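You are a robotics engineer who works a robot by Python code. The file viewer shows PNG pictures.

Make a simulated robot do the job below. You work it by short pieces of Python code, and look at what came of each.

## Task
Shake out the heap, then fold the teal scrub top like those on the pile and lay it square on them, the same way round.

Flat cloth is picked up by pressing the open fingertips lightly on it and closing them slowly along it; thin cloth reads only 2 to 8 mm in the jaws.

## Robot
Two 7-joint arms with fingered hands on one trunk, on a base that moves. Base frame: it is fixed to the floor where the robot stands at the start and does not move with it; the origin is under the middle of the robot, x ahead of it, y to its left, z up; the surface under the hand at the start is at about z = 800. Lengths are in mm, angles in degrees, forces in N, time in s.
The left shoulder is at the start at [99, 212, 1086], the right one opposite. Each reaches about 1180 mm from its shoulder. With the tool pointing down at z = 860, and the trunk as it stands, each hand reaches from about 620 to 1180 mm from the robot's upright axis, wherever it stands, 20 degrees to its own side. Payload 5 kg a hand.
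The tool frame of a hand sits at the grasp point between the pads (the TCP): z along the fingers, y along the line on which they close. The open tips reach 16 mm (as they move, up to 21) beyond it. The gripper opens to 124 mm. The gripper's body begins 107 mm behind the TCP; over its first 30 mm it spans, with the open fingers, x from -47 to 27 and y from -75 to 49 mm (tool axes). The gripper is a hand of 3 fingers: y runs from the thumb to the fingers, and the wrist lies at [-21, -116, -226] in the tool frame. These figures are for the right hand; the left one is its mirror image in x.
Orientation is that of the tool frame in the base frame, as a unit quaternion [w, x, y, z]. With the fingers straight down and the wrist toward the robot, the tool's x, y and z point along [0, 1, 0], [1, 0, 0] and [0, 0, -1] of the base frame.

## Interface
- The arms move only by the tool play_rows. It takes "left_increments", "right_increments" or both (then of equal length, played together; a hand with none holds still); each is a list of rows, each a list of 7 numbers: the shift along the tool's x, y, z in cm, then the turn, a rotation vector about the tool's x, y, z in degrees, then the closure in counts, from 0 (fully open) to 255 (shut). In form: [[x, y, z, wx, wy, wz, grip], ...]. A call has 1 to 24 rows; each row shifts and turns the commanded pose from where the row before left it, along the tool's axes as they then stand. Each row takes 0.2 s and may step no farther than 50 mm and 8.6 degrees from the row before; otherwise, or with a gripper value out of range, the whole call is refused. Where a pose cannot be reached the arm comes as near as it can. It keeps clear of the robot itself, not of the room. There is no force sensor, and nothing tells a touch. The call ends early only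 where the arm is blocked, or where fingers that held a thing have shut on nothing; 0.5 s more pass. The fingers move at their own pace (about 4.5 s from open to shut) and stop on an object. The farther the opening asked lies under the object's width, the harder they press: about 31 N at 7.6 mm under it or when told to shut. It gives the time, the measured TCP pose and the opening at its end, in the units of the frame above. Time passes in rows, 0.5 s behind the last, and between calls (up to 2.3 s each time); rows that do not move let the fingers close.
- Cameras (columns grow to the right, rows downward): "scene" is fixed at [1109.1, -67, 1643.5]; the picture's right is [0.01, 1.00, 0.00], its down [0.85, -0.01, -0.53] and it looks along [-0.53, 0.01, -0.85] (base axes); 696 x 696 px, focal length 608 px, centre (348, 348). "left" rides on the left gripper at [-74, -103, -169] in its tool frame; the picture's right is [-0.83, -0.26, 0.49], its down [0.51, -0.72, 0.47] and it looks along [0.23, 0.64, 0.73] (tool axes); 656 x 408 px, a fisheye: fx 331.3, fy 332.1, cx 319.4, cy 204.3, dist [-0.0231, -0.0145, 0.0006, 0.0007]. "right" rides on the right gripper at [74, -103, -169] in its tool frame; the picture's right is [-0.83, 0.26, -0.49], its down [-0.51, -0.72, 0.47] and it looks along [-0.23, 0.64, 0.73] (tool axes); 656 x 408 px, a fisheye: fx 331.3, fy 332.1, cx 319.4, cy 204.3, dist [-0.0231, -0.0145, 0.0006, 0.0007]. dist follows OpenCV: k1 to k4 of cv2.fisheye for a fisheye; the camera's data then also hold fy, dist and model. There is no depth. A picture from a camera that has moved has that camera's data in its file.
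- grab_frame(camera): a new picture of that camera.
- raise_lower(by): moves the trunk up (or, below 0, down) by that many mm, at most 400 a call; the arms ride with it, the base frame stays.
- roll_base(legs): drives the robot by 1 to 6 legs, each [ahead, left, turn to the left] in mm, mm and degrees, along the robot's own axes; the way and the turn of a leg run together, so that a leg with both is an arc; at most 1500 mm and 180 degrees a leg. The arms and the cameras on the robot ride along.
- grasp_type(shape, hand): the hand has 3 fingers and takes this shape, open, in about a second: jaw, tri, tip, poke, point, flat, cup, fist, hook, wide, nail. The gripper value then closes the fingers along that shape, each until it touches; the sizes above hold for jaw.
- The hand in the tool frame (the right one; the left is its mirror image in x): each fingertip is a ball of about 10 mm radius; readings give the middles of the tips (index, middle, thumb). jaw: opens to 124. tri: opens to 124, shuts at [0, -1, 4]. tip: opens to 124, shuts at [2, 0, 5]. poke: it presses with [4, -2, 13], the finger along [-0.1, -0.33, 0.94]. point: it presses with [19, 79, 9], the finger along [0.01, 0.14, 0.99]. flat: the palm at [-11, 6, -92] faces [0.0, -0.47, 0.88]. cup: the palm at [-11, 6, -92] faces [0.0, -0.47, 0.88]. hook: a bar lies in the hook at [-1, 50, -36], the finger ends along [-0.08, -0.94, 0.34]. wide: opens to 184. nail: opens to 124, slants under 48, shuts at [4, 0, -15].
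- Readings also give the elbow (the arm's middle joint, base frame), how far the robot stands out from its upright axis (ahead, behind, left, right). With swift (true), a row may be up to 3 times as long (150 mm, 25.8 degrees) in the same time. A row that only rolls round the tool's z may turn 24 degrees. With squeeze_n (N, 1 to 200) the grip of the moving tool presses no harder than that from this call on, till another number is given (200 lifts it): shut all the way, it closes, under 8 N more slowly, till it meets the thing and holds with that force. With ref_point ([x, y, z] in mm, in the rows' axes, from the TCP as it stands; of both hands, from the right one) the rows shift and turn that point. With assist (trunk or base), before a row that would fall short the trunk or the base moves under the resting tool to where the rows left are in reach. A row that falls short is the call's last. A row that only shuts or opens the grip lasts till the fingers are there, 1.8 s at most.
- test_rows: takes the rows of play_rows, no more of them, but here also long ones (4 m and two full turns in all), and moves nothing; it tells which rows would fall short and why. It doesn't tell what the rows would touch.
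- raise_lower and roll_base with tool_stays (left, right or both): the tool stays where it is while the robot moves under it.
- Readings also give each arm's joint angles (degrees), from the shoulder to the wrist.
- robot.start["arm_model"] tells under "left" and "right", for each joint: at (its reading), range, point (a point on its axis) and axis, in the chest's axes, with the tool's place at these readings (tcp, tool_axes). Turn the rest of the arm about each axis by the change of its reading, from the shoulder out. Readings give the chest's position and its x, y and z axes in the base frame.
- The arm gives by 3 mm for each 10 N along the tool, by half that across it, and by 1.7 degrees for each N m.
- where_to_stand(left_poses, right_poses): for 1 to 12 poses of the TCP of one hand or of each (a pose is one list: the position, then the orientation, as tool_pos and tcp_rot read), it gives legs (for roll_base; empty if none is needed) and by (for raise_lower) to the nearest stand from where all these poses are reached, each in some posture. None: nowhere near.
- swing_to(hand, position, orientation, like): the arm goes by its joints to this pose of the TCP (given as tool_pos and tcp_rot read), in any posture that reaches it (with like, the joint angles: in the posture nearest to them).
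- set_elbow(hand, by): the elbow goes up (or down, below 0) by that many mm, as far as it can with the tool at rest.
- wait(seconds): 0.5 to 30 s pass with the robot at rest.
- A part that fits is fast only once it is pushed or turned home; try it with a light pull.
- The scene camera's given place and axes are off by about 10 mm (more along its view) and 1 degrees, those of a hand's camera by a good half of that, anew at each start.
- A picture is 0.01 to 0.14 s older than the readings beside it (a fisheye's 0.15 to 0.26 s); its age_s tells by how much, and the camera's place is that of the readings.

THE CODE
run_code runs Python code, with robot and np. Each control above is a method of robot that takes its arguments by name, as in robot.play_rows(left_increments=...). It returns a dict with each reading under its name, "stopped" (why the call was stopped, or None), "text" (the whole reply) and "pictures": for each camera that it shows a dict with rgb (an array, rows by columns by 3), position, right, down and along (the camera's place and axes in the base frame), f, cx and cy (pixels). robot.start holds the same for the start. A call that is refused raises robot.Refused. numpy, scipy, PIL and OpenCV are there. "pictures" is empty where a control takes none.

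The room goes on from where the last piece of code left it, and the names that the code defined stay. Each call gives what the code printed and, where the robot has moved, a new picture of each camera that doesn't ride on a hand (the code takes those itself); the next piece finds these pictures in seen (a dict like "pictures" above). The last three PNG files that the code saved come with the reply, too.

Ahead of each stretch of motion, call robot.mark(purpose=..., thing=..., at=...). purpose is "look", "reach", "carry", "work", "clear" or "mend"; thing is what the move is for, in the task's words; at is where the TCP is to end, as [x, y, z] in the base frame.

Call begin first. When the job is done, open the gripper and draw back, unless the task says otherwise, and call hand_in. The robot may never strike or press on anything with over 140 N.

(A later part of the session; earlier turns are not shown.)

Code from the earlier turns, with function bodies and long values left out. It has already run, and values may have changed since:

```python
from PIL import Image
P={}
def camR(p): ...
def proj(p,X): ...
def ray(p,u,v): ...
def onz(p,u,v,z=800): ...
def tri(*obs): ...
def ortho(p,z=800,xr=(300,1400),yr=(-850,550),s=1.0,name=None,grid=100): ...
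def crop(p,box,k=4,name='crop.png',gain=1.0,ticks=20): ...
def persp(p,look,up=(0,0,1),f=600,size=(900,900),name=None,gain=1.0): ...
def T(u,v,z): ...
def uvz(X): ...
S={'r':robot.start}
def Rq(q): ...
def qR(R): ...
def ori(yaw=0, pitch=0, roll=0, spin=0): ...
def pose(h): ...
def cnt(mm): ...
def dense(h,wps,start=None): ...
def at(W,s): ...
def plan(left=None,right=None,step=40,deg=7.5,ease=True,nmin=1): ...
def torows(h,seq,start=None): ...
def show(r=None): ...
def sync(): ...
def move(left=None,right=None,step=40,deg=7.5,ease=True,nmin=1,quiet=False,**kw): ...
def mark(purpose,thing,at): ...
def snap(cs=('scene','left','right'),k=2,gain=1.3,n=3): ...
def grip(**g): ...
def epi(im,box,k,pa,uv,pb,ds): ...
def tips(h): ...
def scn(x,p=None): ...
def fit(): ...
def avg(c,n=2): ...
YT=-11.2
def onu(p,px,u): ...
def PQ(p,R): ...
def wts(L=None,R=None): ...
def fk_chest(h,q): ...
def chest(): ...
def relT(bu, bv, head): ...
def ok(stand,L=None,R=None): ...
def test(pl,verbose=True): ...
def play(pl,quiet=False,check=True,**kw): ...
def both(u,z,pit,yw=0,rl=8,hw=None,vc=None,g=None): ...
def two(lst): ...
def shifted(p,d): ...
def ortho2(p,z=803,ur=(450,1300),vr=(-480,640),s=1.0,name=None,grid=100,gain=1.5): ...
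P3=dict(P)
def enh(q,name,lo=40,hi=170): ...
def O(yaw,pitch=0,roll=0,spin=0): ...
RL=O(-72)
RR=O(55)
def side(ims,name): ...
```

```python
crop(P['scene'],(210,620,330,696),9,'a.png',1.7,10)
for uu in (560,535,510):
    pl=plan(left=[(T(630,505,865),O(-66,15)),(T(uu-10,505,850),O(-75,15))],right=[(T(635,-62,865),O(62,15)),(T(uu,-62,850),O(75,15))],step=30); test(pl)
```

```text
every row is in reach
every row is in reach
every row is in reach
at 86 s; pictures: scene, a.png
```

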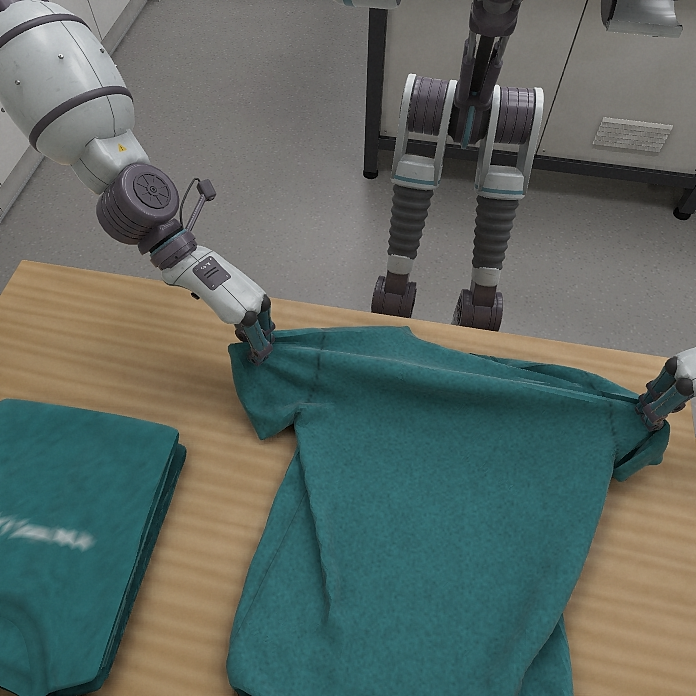

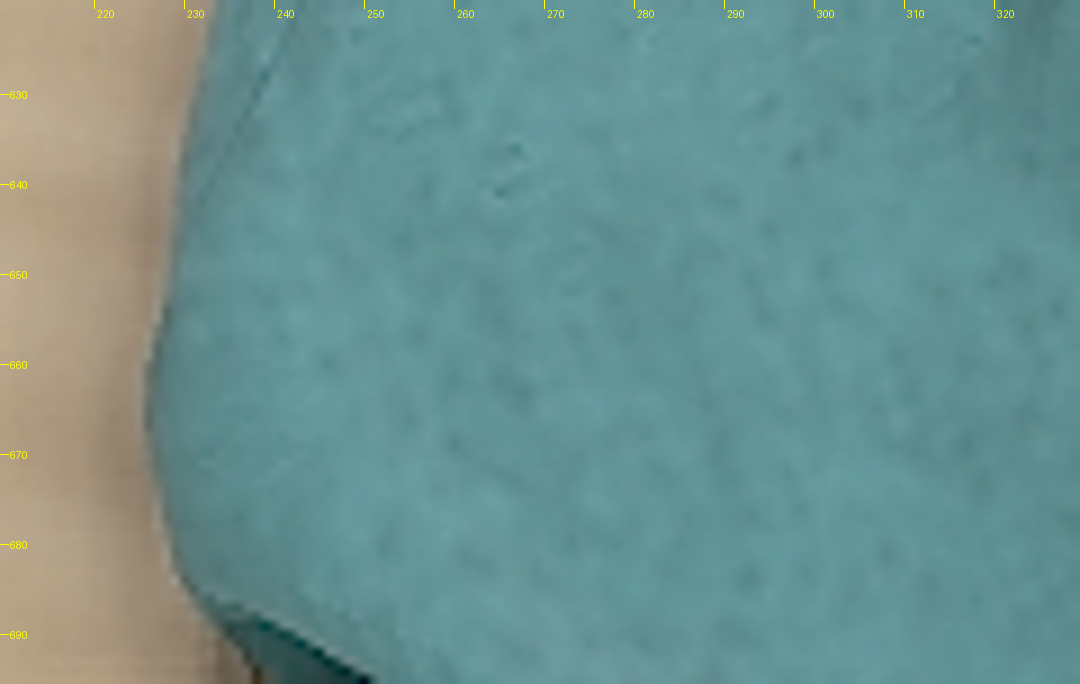

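```python
mark('work','teal scrub top, lay the sleeves out',T(635,-62,826))
move(left=[(T(622,503,855),O(-66,15)),(T(612,502,826),O(-70,12))],right=[(T(640,-62,855),O(60,15)),(T(635,-62,826),O(60,12))],step=20)
for c in P: P[c]=avg(c,2)
crop(P['left'],(100,0,656,408),2.2,'a.png',1.5,20)
crop(P['right'],(0,0,556,408),2.2,'b.png',1.5,20)
ortho2(P['scene'],z=812,ur=(450,1120),vr=(-200,620),s=1.6,name='c.png',grid=50)
```

```text
left [698.6 373.  825.8] uvz [612.8 501.6 825.8] err [ 0.7 -0.6 -0.2] 0.4 open 0.0 q [79.0, 84.6, -91.3, 121.6, 119.5, -26.4, -68.1] elb [443.0, 826.9, 1237.9]
right [ 611.2 -184.1  826.6] uvz [635.3 -61.9 826.6] err [0.3 0.1 0.6] 0.1 open 0.0 q [-40.9, 105.4, 20.6, 124.1, -40.9, 5.1, 104.4] elb [254.2, -516.0, 1315.0]
t 87.2 stopped None chest [227.5, 171.4, 1291.9] [-474.0, 89.0]
at 88 s; pictures: scene, a.png, b.png, c.png
```

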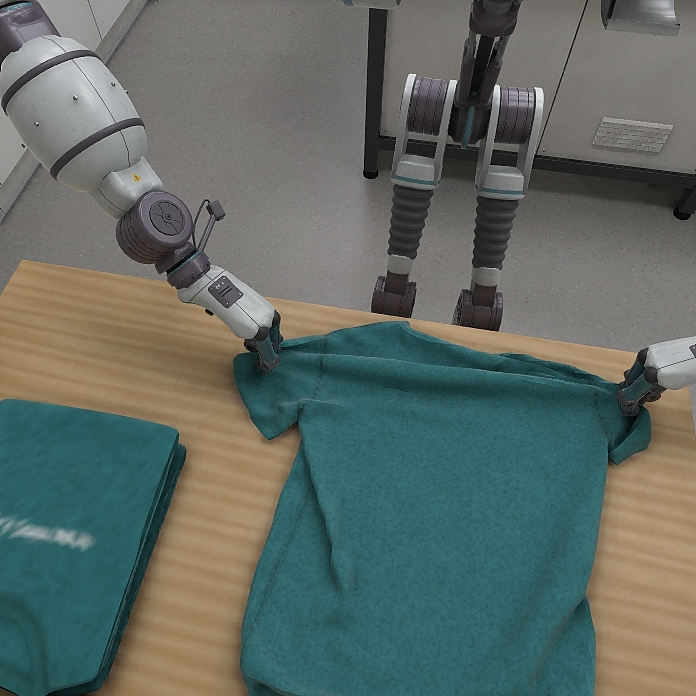

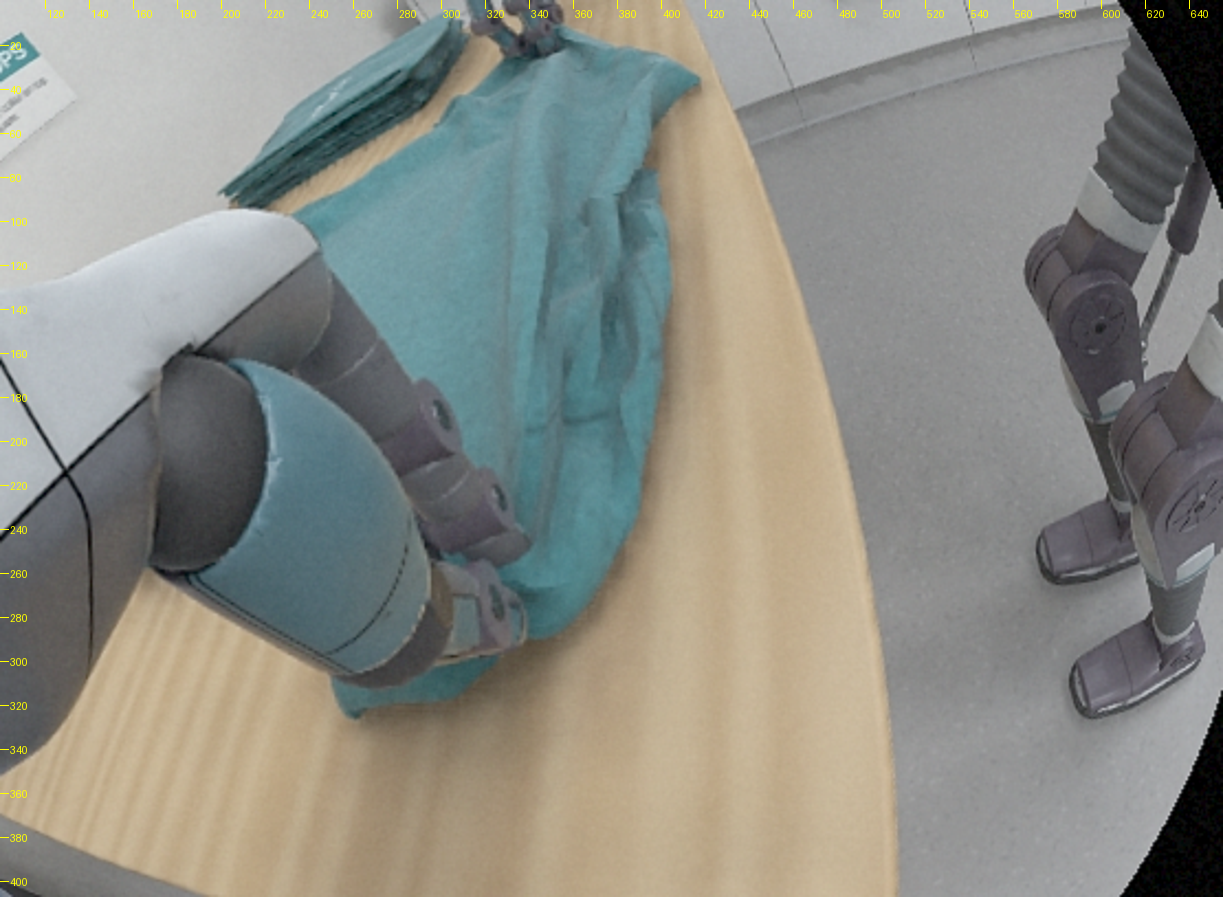

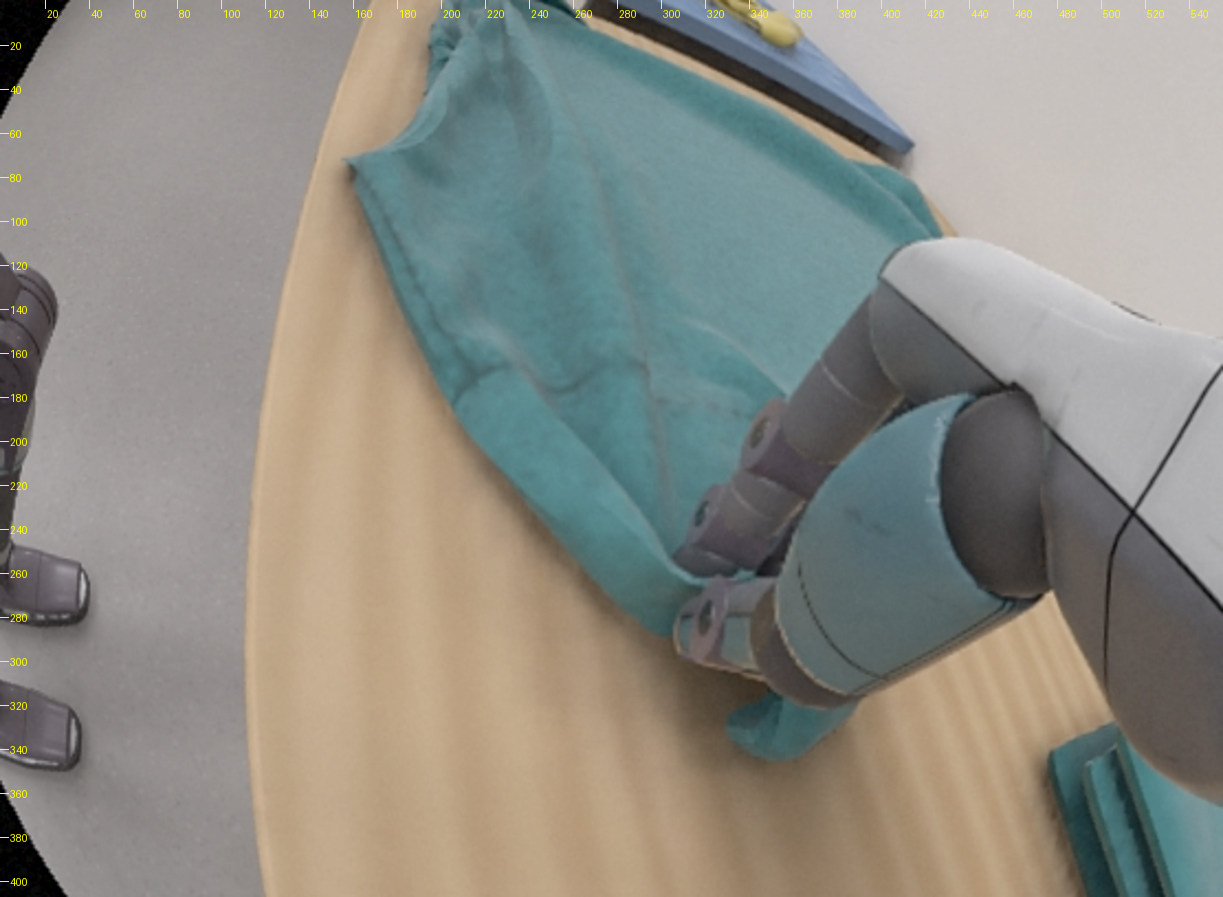

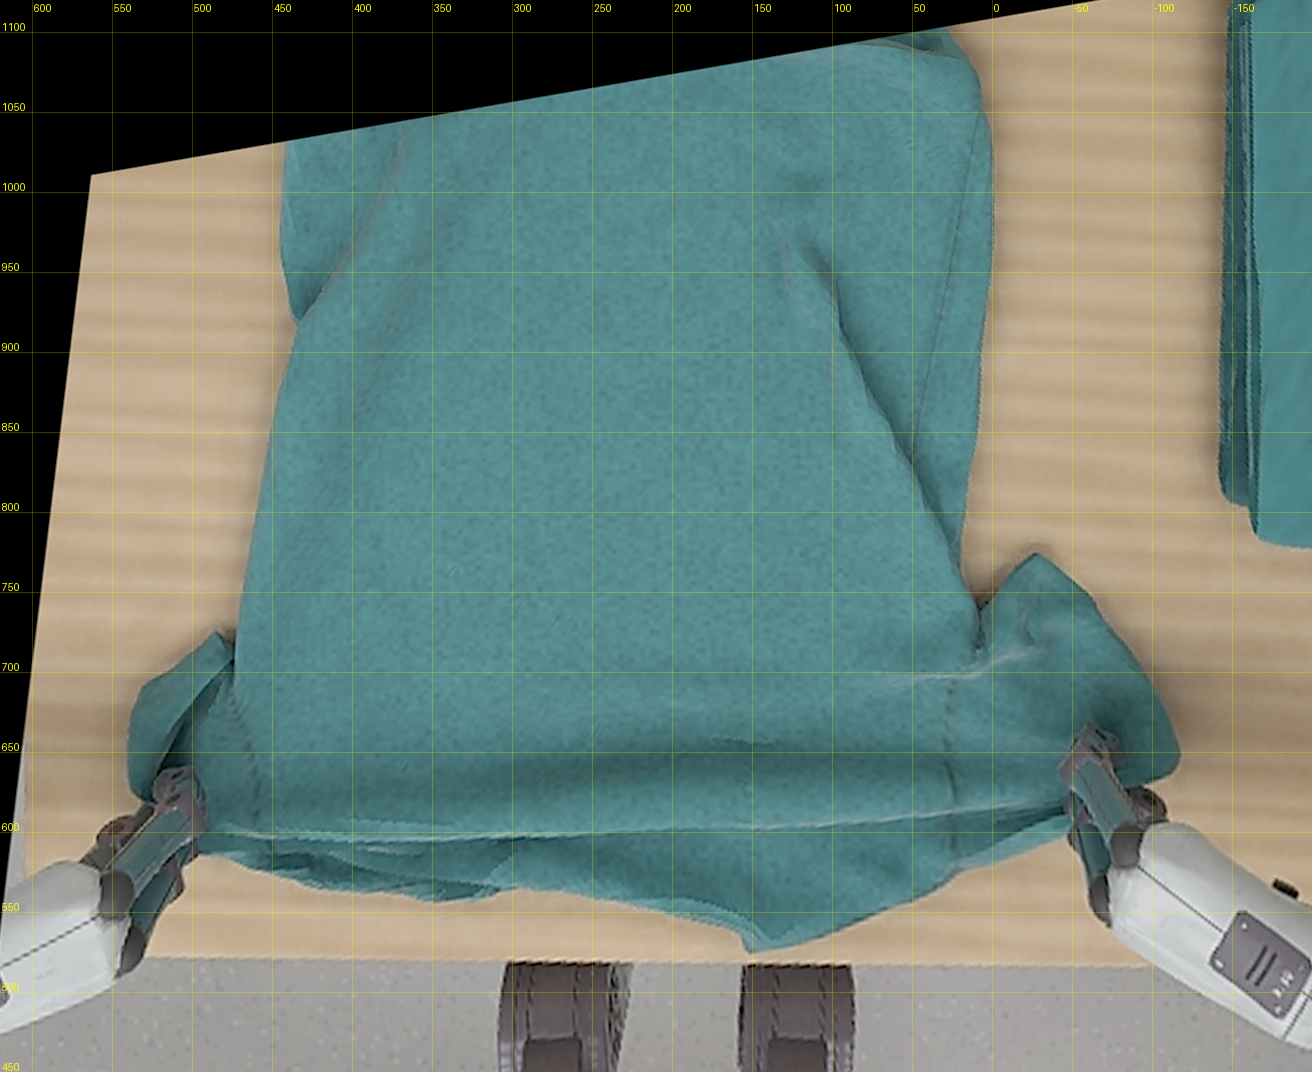

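```python
mark('clear','teal scrub top, let go of the sleeves',T(635,-62,826))
grip(left=cnt(36),right=cnt(36))
pl=plan(left=[(T(620,508,885),O(-70,12),cnt(50)),(T(850,530,990),O(-55,10),cnt(60))],right=[(T(640,-66,885),O(60,12),cnt(50)),(T(850,-40,990),O(50,10),cnt(60))],step=[25,42])
mark('reach','teal scrub top, hem corners',T(850,-40,990))
play(pl)
for c in P: P[c]=avg(c,3)
crop(P['left'],(100,0,656,408),2.4,'a.png',1.5,20)
crop(P['right'],(0,0,556,408),2.4,'b.png',1.5,20)
ortho2(P['scene'],z=812,ur=(450,1120),vr=(-200,620),s=1.6,name='c.png',grid=50)
```

```text
left [698.9 373.2 825.9] uvz [613.1 501.8 825.9] err [ 1.  -0.4 -0.1] 0.4 open 36.5 q [79.1, 84.6, -91.3, 121.6, 119.4, -26.5, -68.0] elb [443.0, 826.9, 1237.9]
right [ 611.4 -184.3  826.6] uvz [635.6 -62.  826.6] err [ 0.5 -0.1  0.6] 0.1 open 38.0 q [-40.8, 105.4, 20.6, 124.1, -40.9, 5.1, 104.4] elb [254.2, -516.0, 1315.0]
t 88.8 stopped None chest [227.8, 171.2, 1291.9] [-474.0, 89.0]
left [937.7 353.7 989.9] uvz [851.1 529.1 989.9] err [ 0.9 -1.1 -0.1] 0.4 open 57.4 q [98.8, 71.5, -83.8, 103.0, 110.1, -42.3, -36.5] elb [550.2, 773.9, 1242.0]
right [ 825.7 -203.   990.8] uvz [849.4 -38.8 990.8] err [-0.3  1.3  0.8] 0.2 open 58.5 q [-28.1, 127.6, 24.8, 109.3, -26.3, 10.7, 123.5] elb [386.0, -452.1, 1448.9]
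t 91.3 stopped None chest [227.5, 171.3, 1291.7] [-474.0, 89.0]
at 91 s; pictures: scene, a.png, b.png, c.png
```

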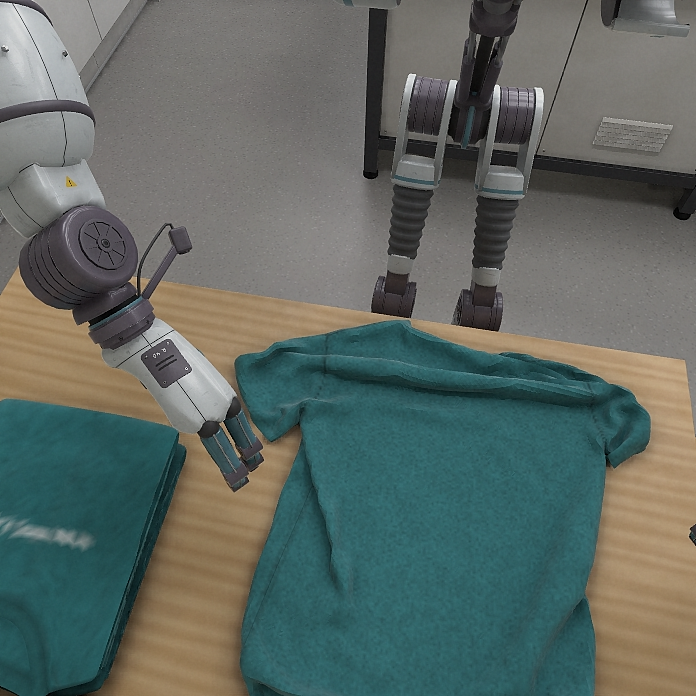

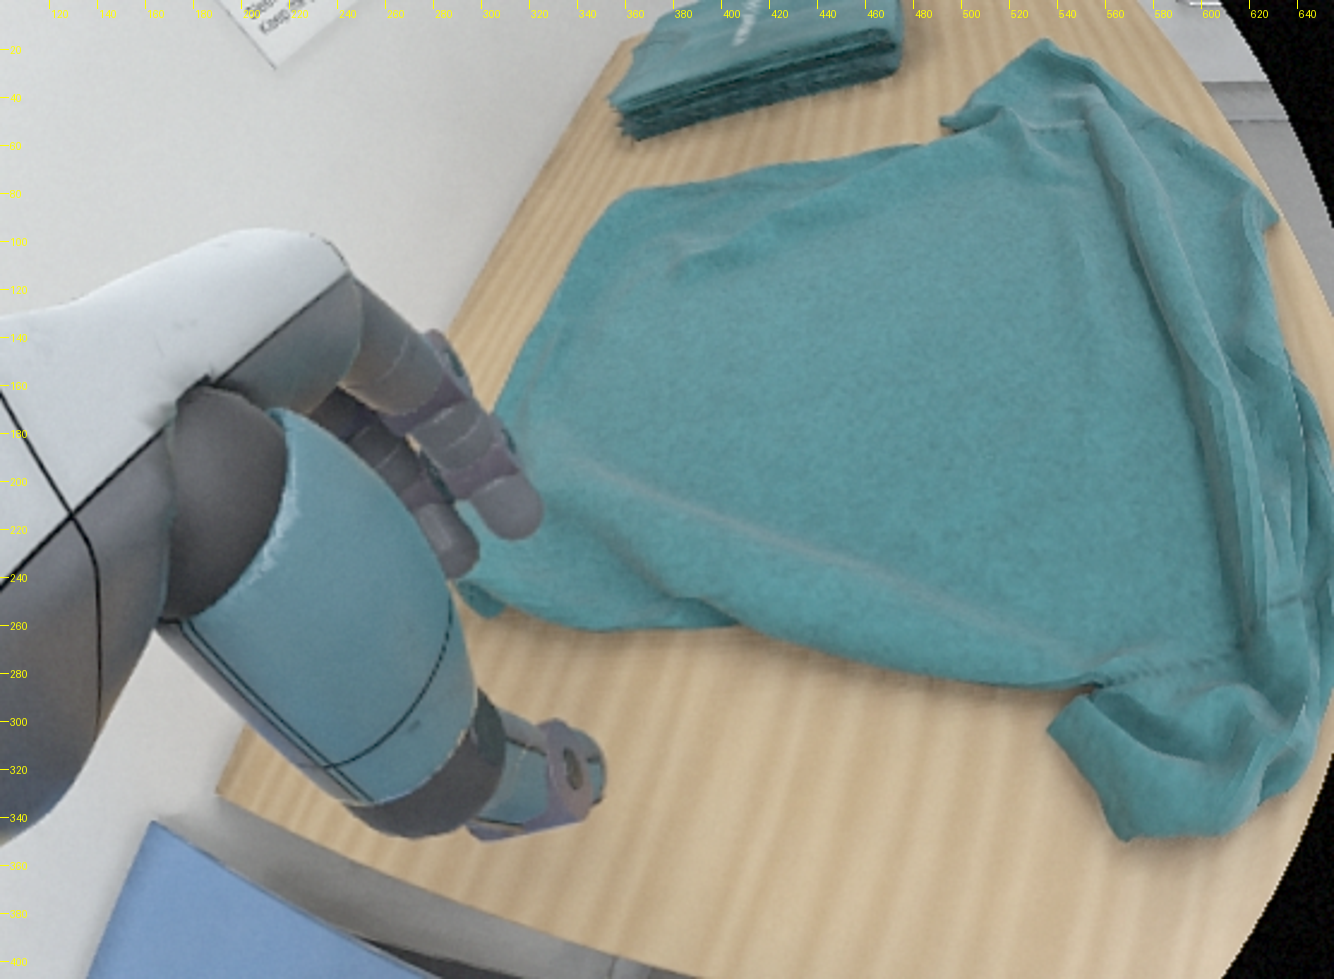

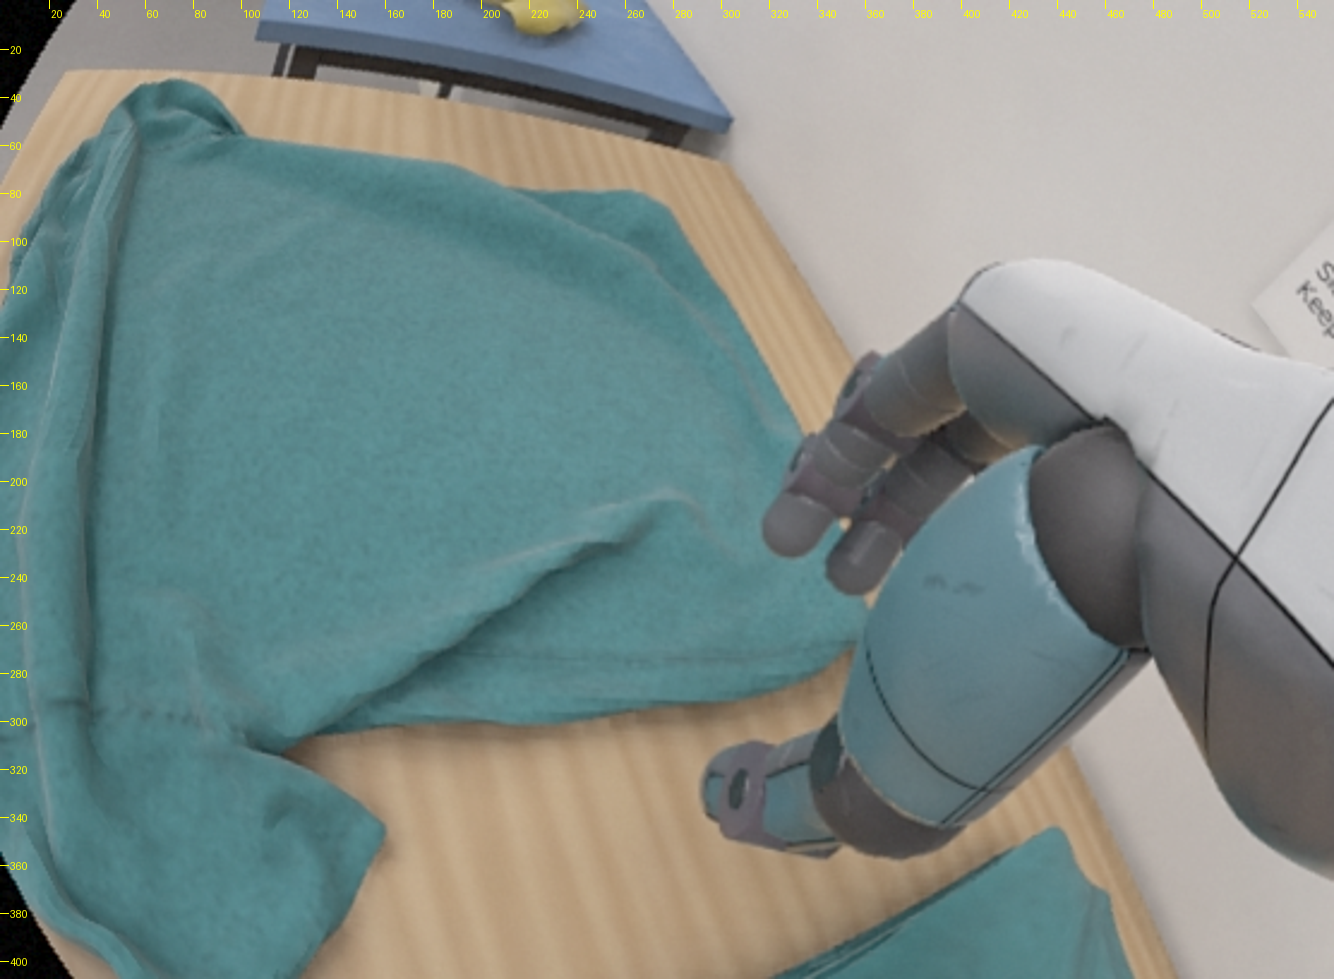

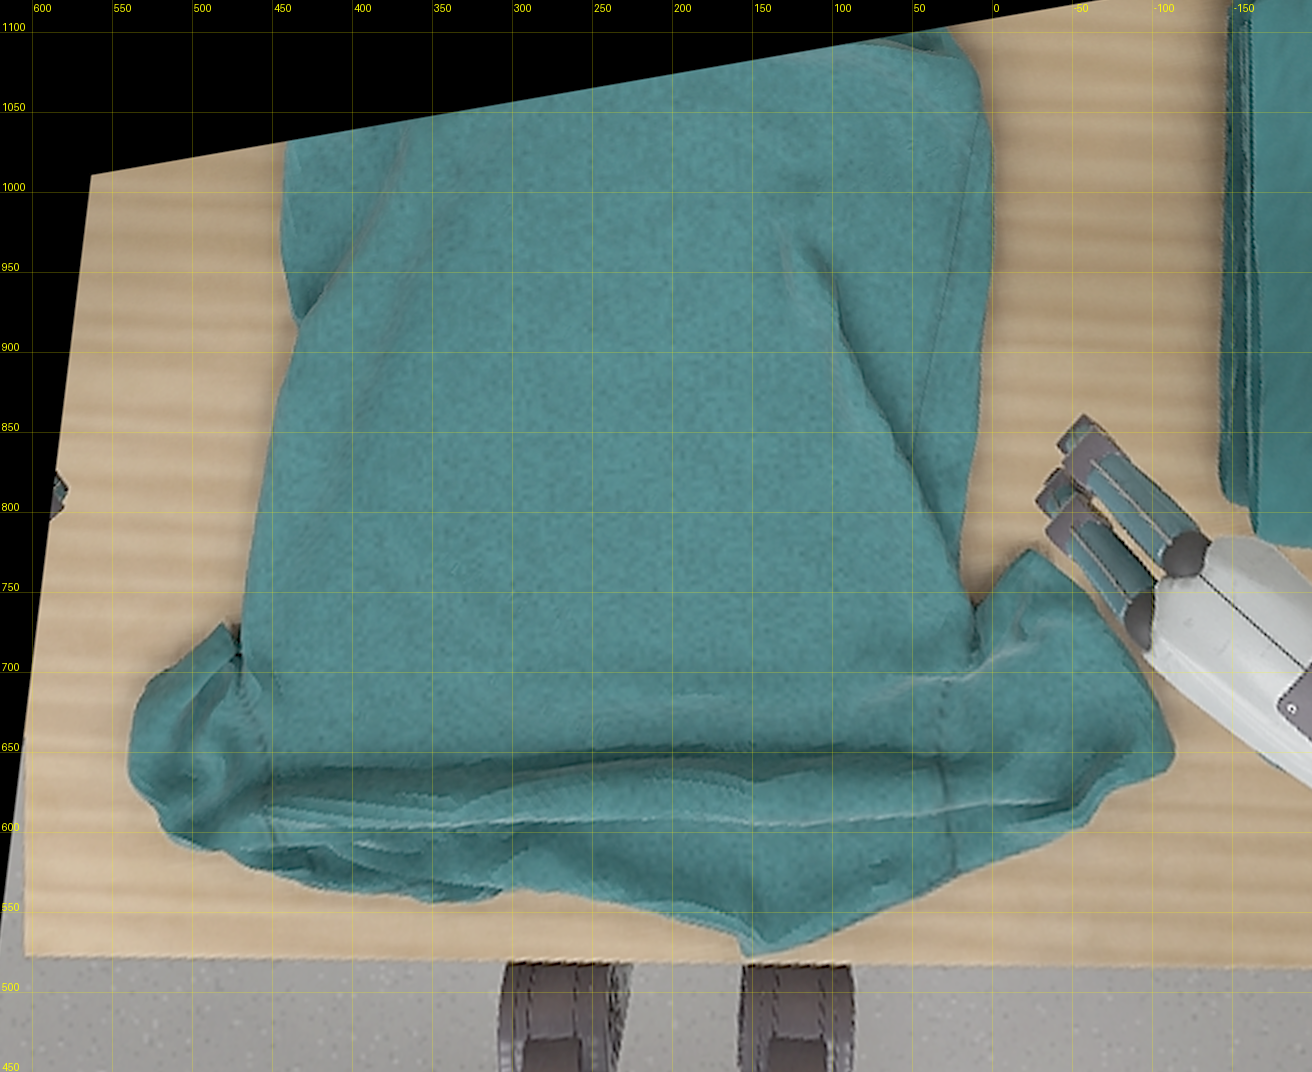

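```python
P4=dict(P)
side([ortho2(P['left'],z=815,ur=(850,1260),vr=(-60,520),s=1.2,grid=50),ortho2(P['right'],z=815,ur=(850,1260),vr=(-60,520),s=1.2,grid=50)],'c.png')
sets={'hem':([(T(1050,440,818),O(-70,5,0)),(T(1150,475,825),O(-60,10,10)),(T(950,475,1050),O(-70,10,0))],[(T(1050,10,818),O(70,5,0)),(T(1150,-10,825),O(60,10,-10)),(T(950,-10,1050),O(70,10,0))]),
'Lfold Lfar':([(T(1130,460,817),O(-80,0,10)),(T(1130,290,830),O(-80,-10,10))],[(T(690,520,817),O(100)),(T(690,230,830),O(90,20))]),
'Rfold Rfar':([(T(690,-70,817),O(-100)),(T(690,240,830),O(-90,20))],[(T(1130,10,817),O(80,0,-10)),(T(1130,180,830),O(80,-10,-10))]),
'half':([(T(590,350,817),O(-45)),(T(1170,350,850),O(-10,10))],[(T(590,120,817),O(45)),(T(1170,120,850),O(10,10))])}
for st in [(250,230,YT),(290,230,YT),(330,230,YT)]:
    for k,(L,R) in sets.items(): print(st,k,ok(st,L,R))
```

```text
(250, 230, -11.2) hem legs: [[75.0, 0.0, 0.0]] by: 0.0
(250, 230, -11.2) Lfold Lfar legs: [[150.0, 0.0, 0.0]] by: 0.0
(250, 230, -11.2) Rfold Rfar legs: [[150.0, 0.0, 0.0]] by: 0.0
(250, 230, -11.2) half legs: [[75.0, 225.0, 0.0]] by: 0.0
(290, 230, -11.2) hem legs: [] by: -100.0
(290, 230, -11.2) Lfold Lfar legs: [] by: -100.0
(290, 230, -11.2) Rfold Rfar legs: [] by: -100.0
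(290, 230, -11.2) half legs: [[75.0, -300.0, 0.0]] by: 0.0
(330, 230, -11.2) hem legs: [] by: 0.0
(330, 230, -11.2) Lfold Lfar legs: [[75.0, 0.0, 0.0]] by: 0.0
(330, 230, -11.2) Rfold Rfar legs: [[75.0, 0.0, 0.0]] by: 0.0
(330, 230, -11.2) half legs: [[0.0, -225.0, 0.0]] by: 0.0
at 91 s; pictures: scene, c.png
```

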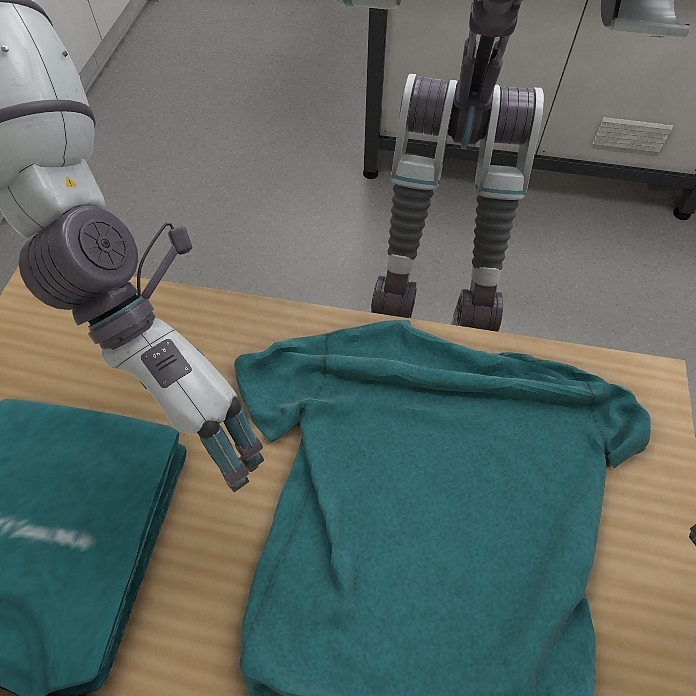

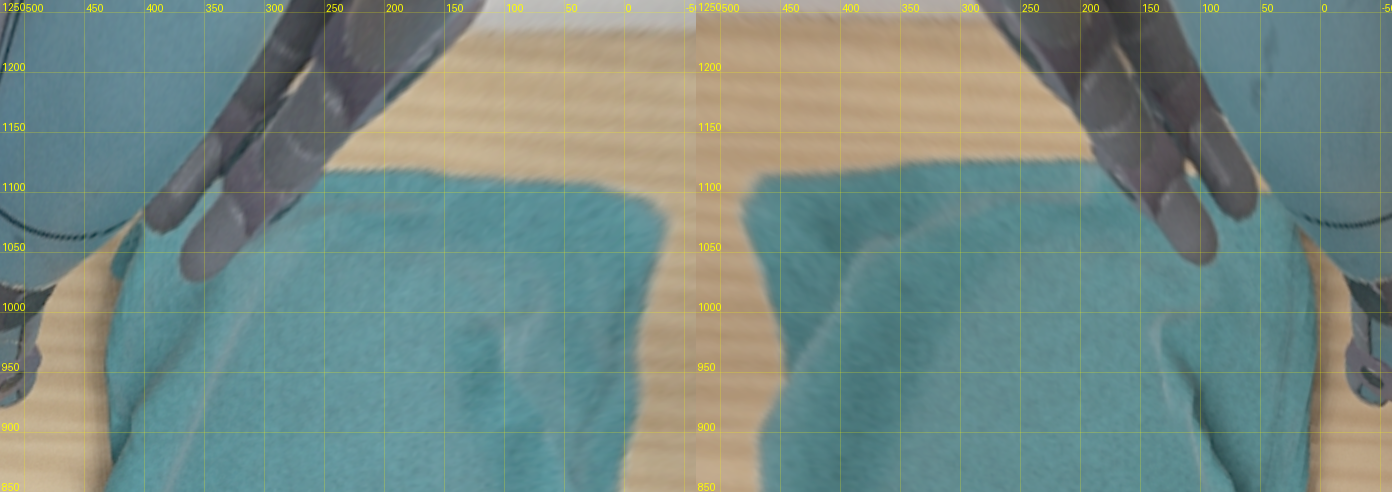

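```python
mark('reach','teal scrub top, hem corners',T(992,-25,890))
r=robot.roll_base(legs=[[145,14,0]]); S['r']=r; sync(); print(r['stopped'],r['robot x, y, heading'],uvz(list(r['robot x, y, heading'][:2])+[0]))
r=robot.raise_lower(by=-90); S['r']=r; sync(); show()
for c in P: P[c]=avg(c,3)
crop(P['left'],(100,0,656,408),2.4,'a.png',1.5,20)
crop(P['right'],(0,0,556,408),2.4,'b.png',1.5,20)
```

```text
None [329.7, 168.4, -11.2] [290.7 229.2   0. ]
left [1082.2  337.   900.9] uvz [996.1 540.8 900.9] err [0. 0. 0.] 0.0 open 57.4 q [69.2, 66.0, -36.4, 106.2, 95.9, -57.4, -30.8] elb [687.9, 746.0, 1041.0]
right [ 969.2 -219.6  901.1] uvz [993.4 -27.2 901.1] err [0. 0. 0.] 0.0 open 58.5 q [-14.8, 131.5, 16.2, 112.6, 9.7, 8.4, 90.2] elb [552.0, -453.9, 1393.0]
t 95.0 stopped None chest [393.6, 151.7, 1200.1] [-384.0, 179.0]
at 95 s; pictures: scene, a.png, b.png
```

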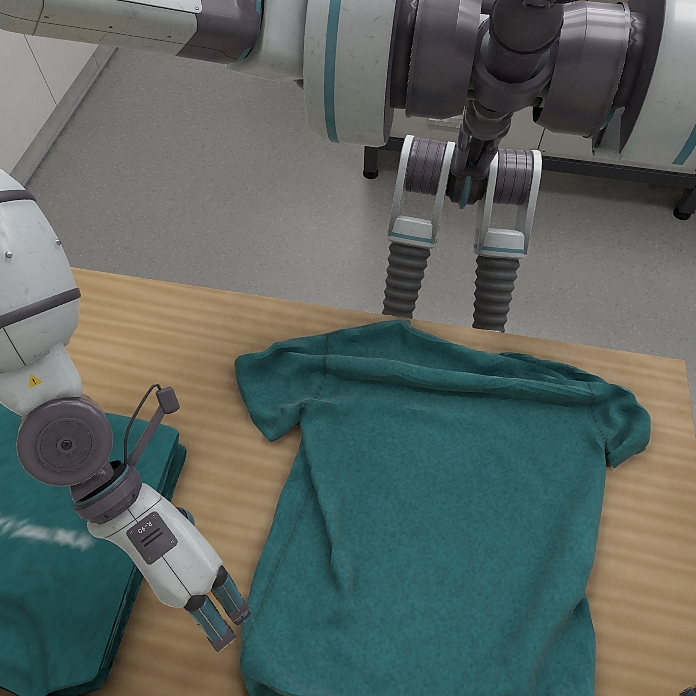

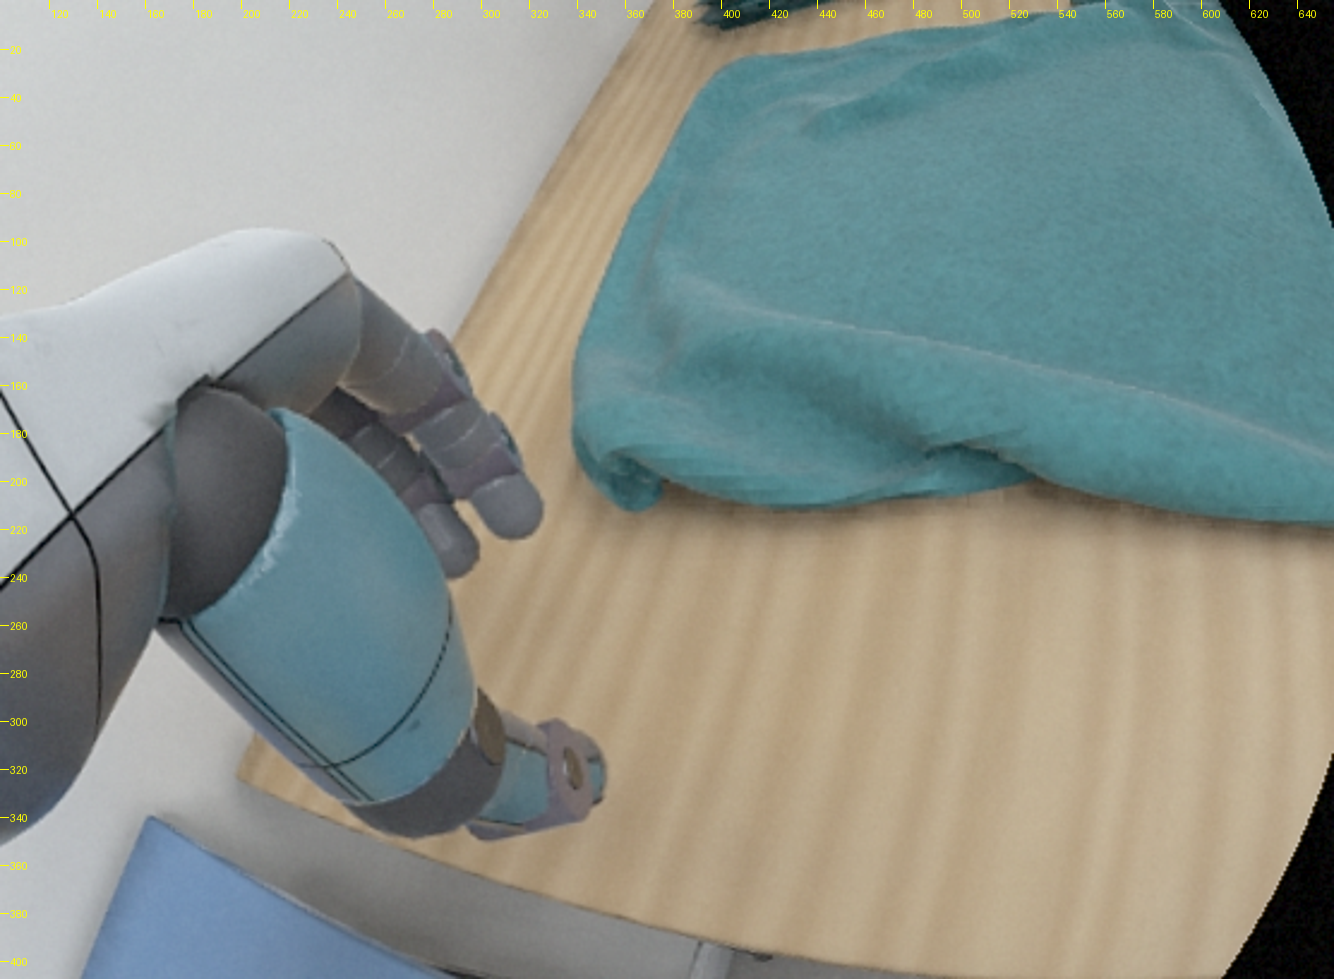

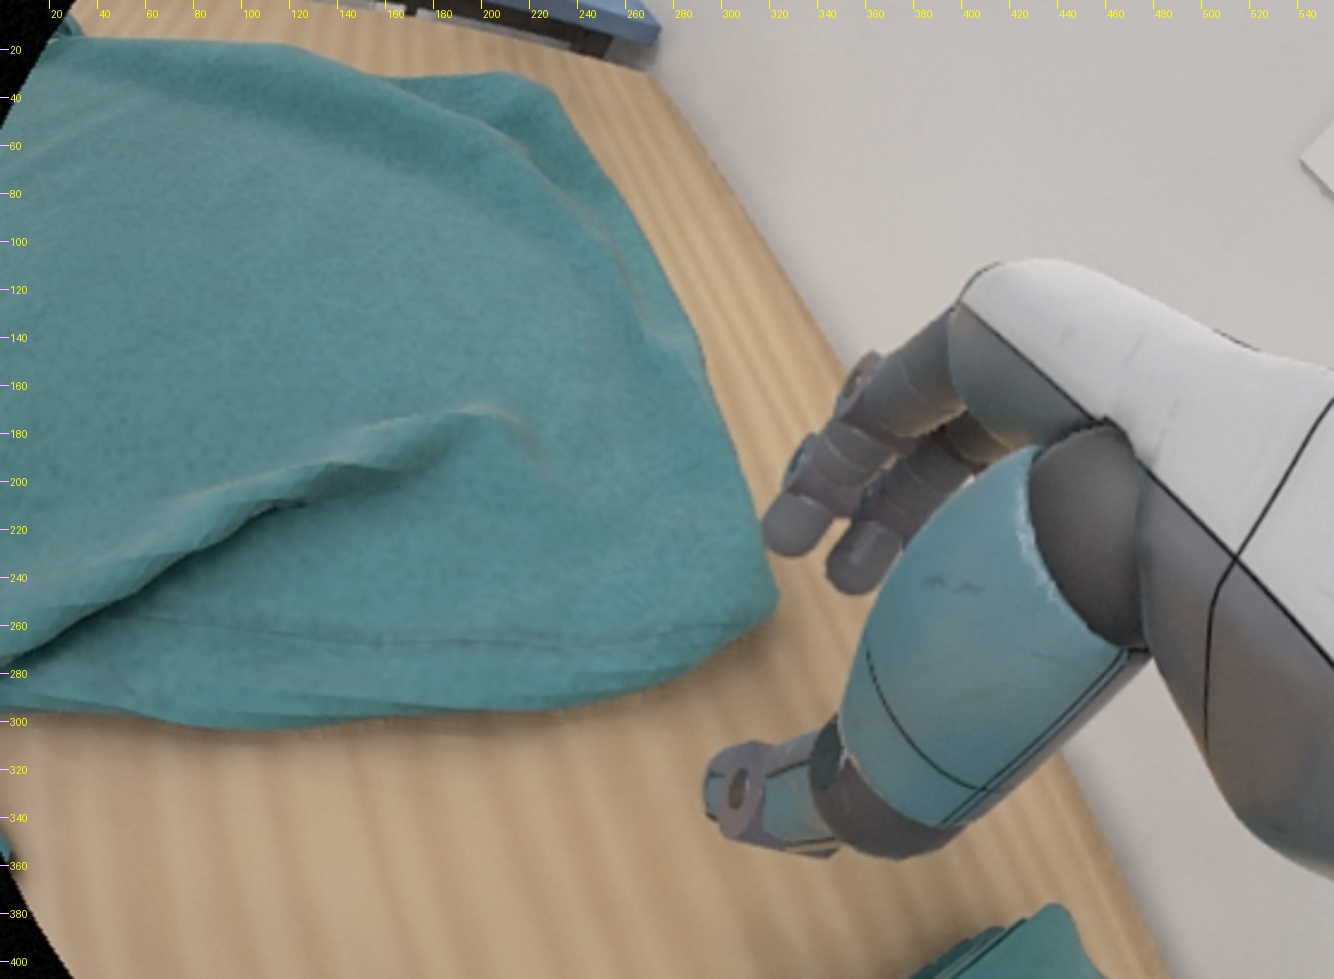

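```python
for c in P: P[c]=avg(c,6)
P5=dict(P)
crop(P['left'],(320,130,460,230),9,'a.png',1.8,10)
crop(P['scene'],(215,630,345,696),9,'b.png',1.8,10)
side([ortho2(P['left'],z=815,ur=(900,1160),vr=(300,500),s=3,grid=20),ortho2(P['right'],z=815,ur=(900,1160),vr=(-50,150),s=3,grid=20)],'c.png')
print(uvz(tri((P['left'],364,211),(P4['left'],303,256))[0]))
```

```text
[1039.3  425.6  811.8]
at 95 s; pictures: a.png, b.png, c.png
```

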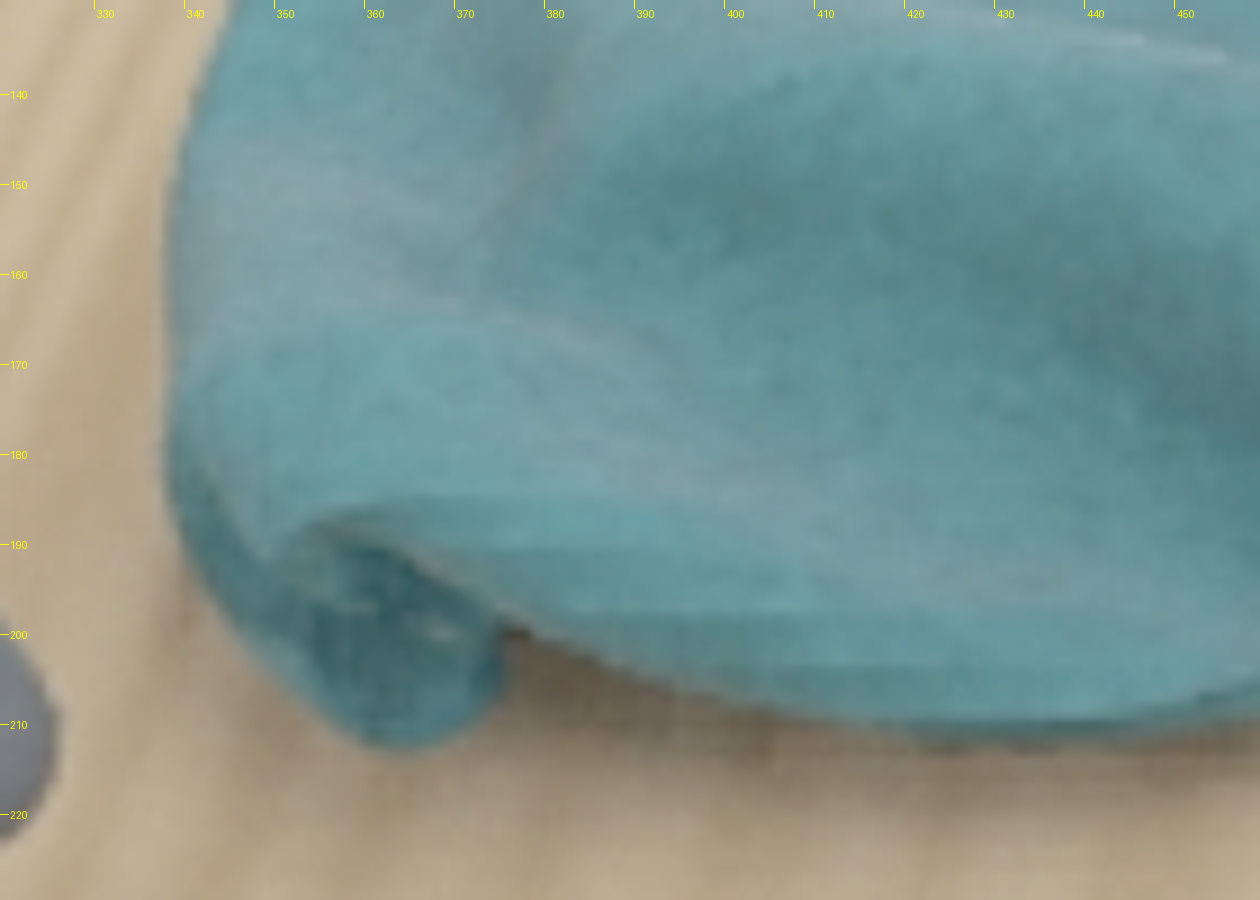

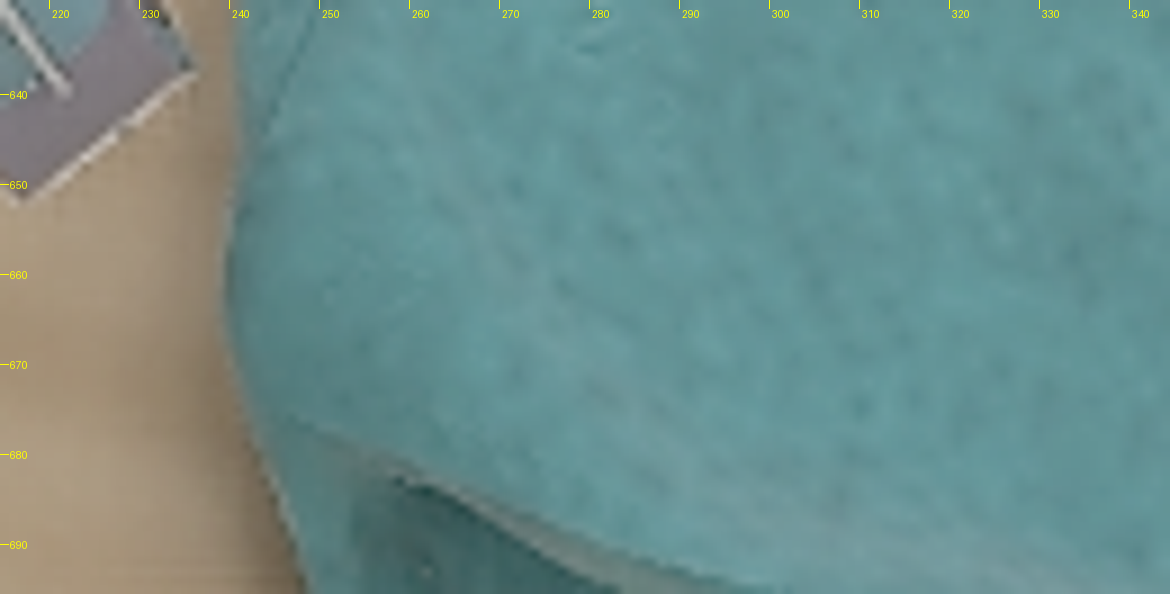

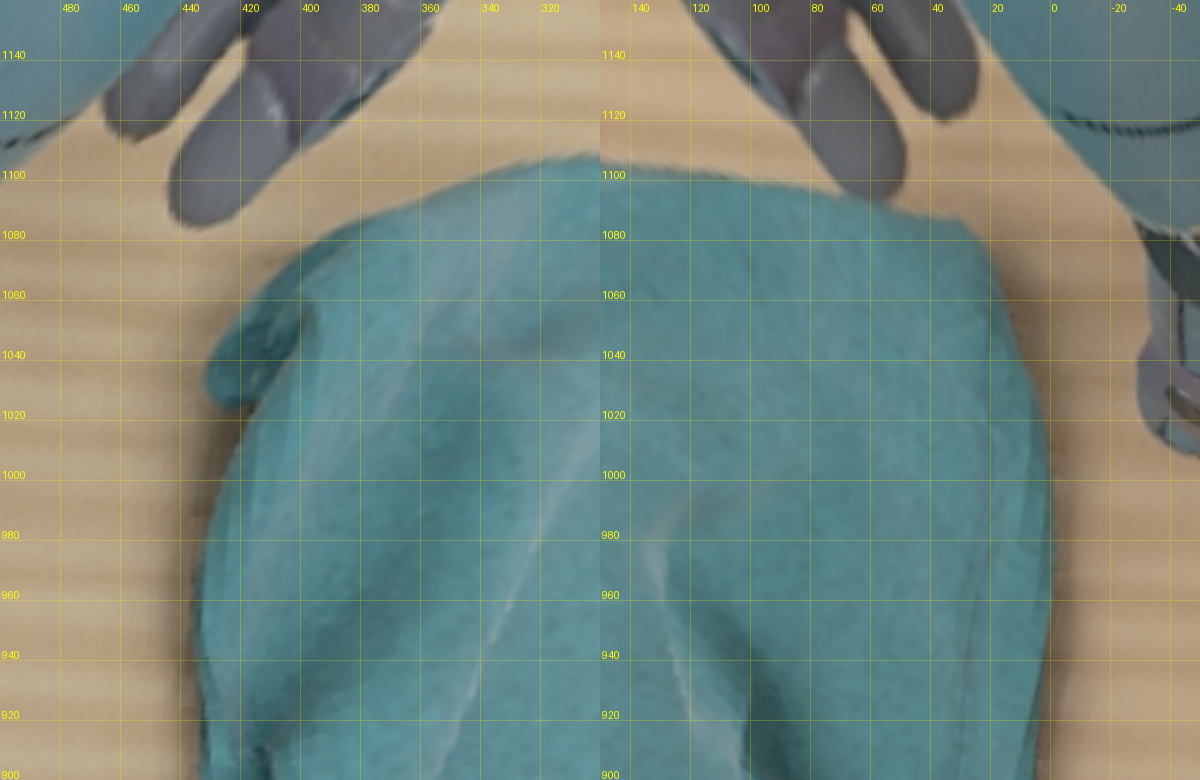

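```python
RL=O(-85); RR=O(85)
pl=plan(left=[(T(985,432,875),RL,cnt(42)),(T(985,428,818),RL,cnt(42))],right=[(T(985,12,875),RR,cnt(46)),(T(985,14,818),RR,cnt(46))],step=[35,18])
mark('reach','teal scrub top, side seams near the hem',T(985,14,818))
play(pl)
for c in P: P[c]=avg(c,2)
crop(P['left'],(100,0,656,408),2.4,'a.png',1.5,20)
crop(P['right'],(0,0,556,408),2.4,'b.png',1.5,20)
```

```text
left [1049.8  228.8  816.9] uvz [985.4 428.3 816.9] err [ 0.4  0.3 -1.1] 0.4 open 42.8 q [77.0, 49.8, -47.4, 99.7, 91.8, -75.0, -48.5] elb [769.7, 647.9, 980.1]
right [ 970.  -176.8  819.2] uvz [985.9  15.  819.2] err [1.  0.8 1.2] 0.3 open 46.5 q [-31.3, 139.5, 28.0, 99.5, -13.7, 31.5, 88.3] elb [650.0, -419.0, 1338.0]
t 97.7 stopped None chest [393.6, 151.9, 1200.0] [-384.0, 179.0]
at 98 s; pictures: scene, a.png, b.png
```

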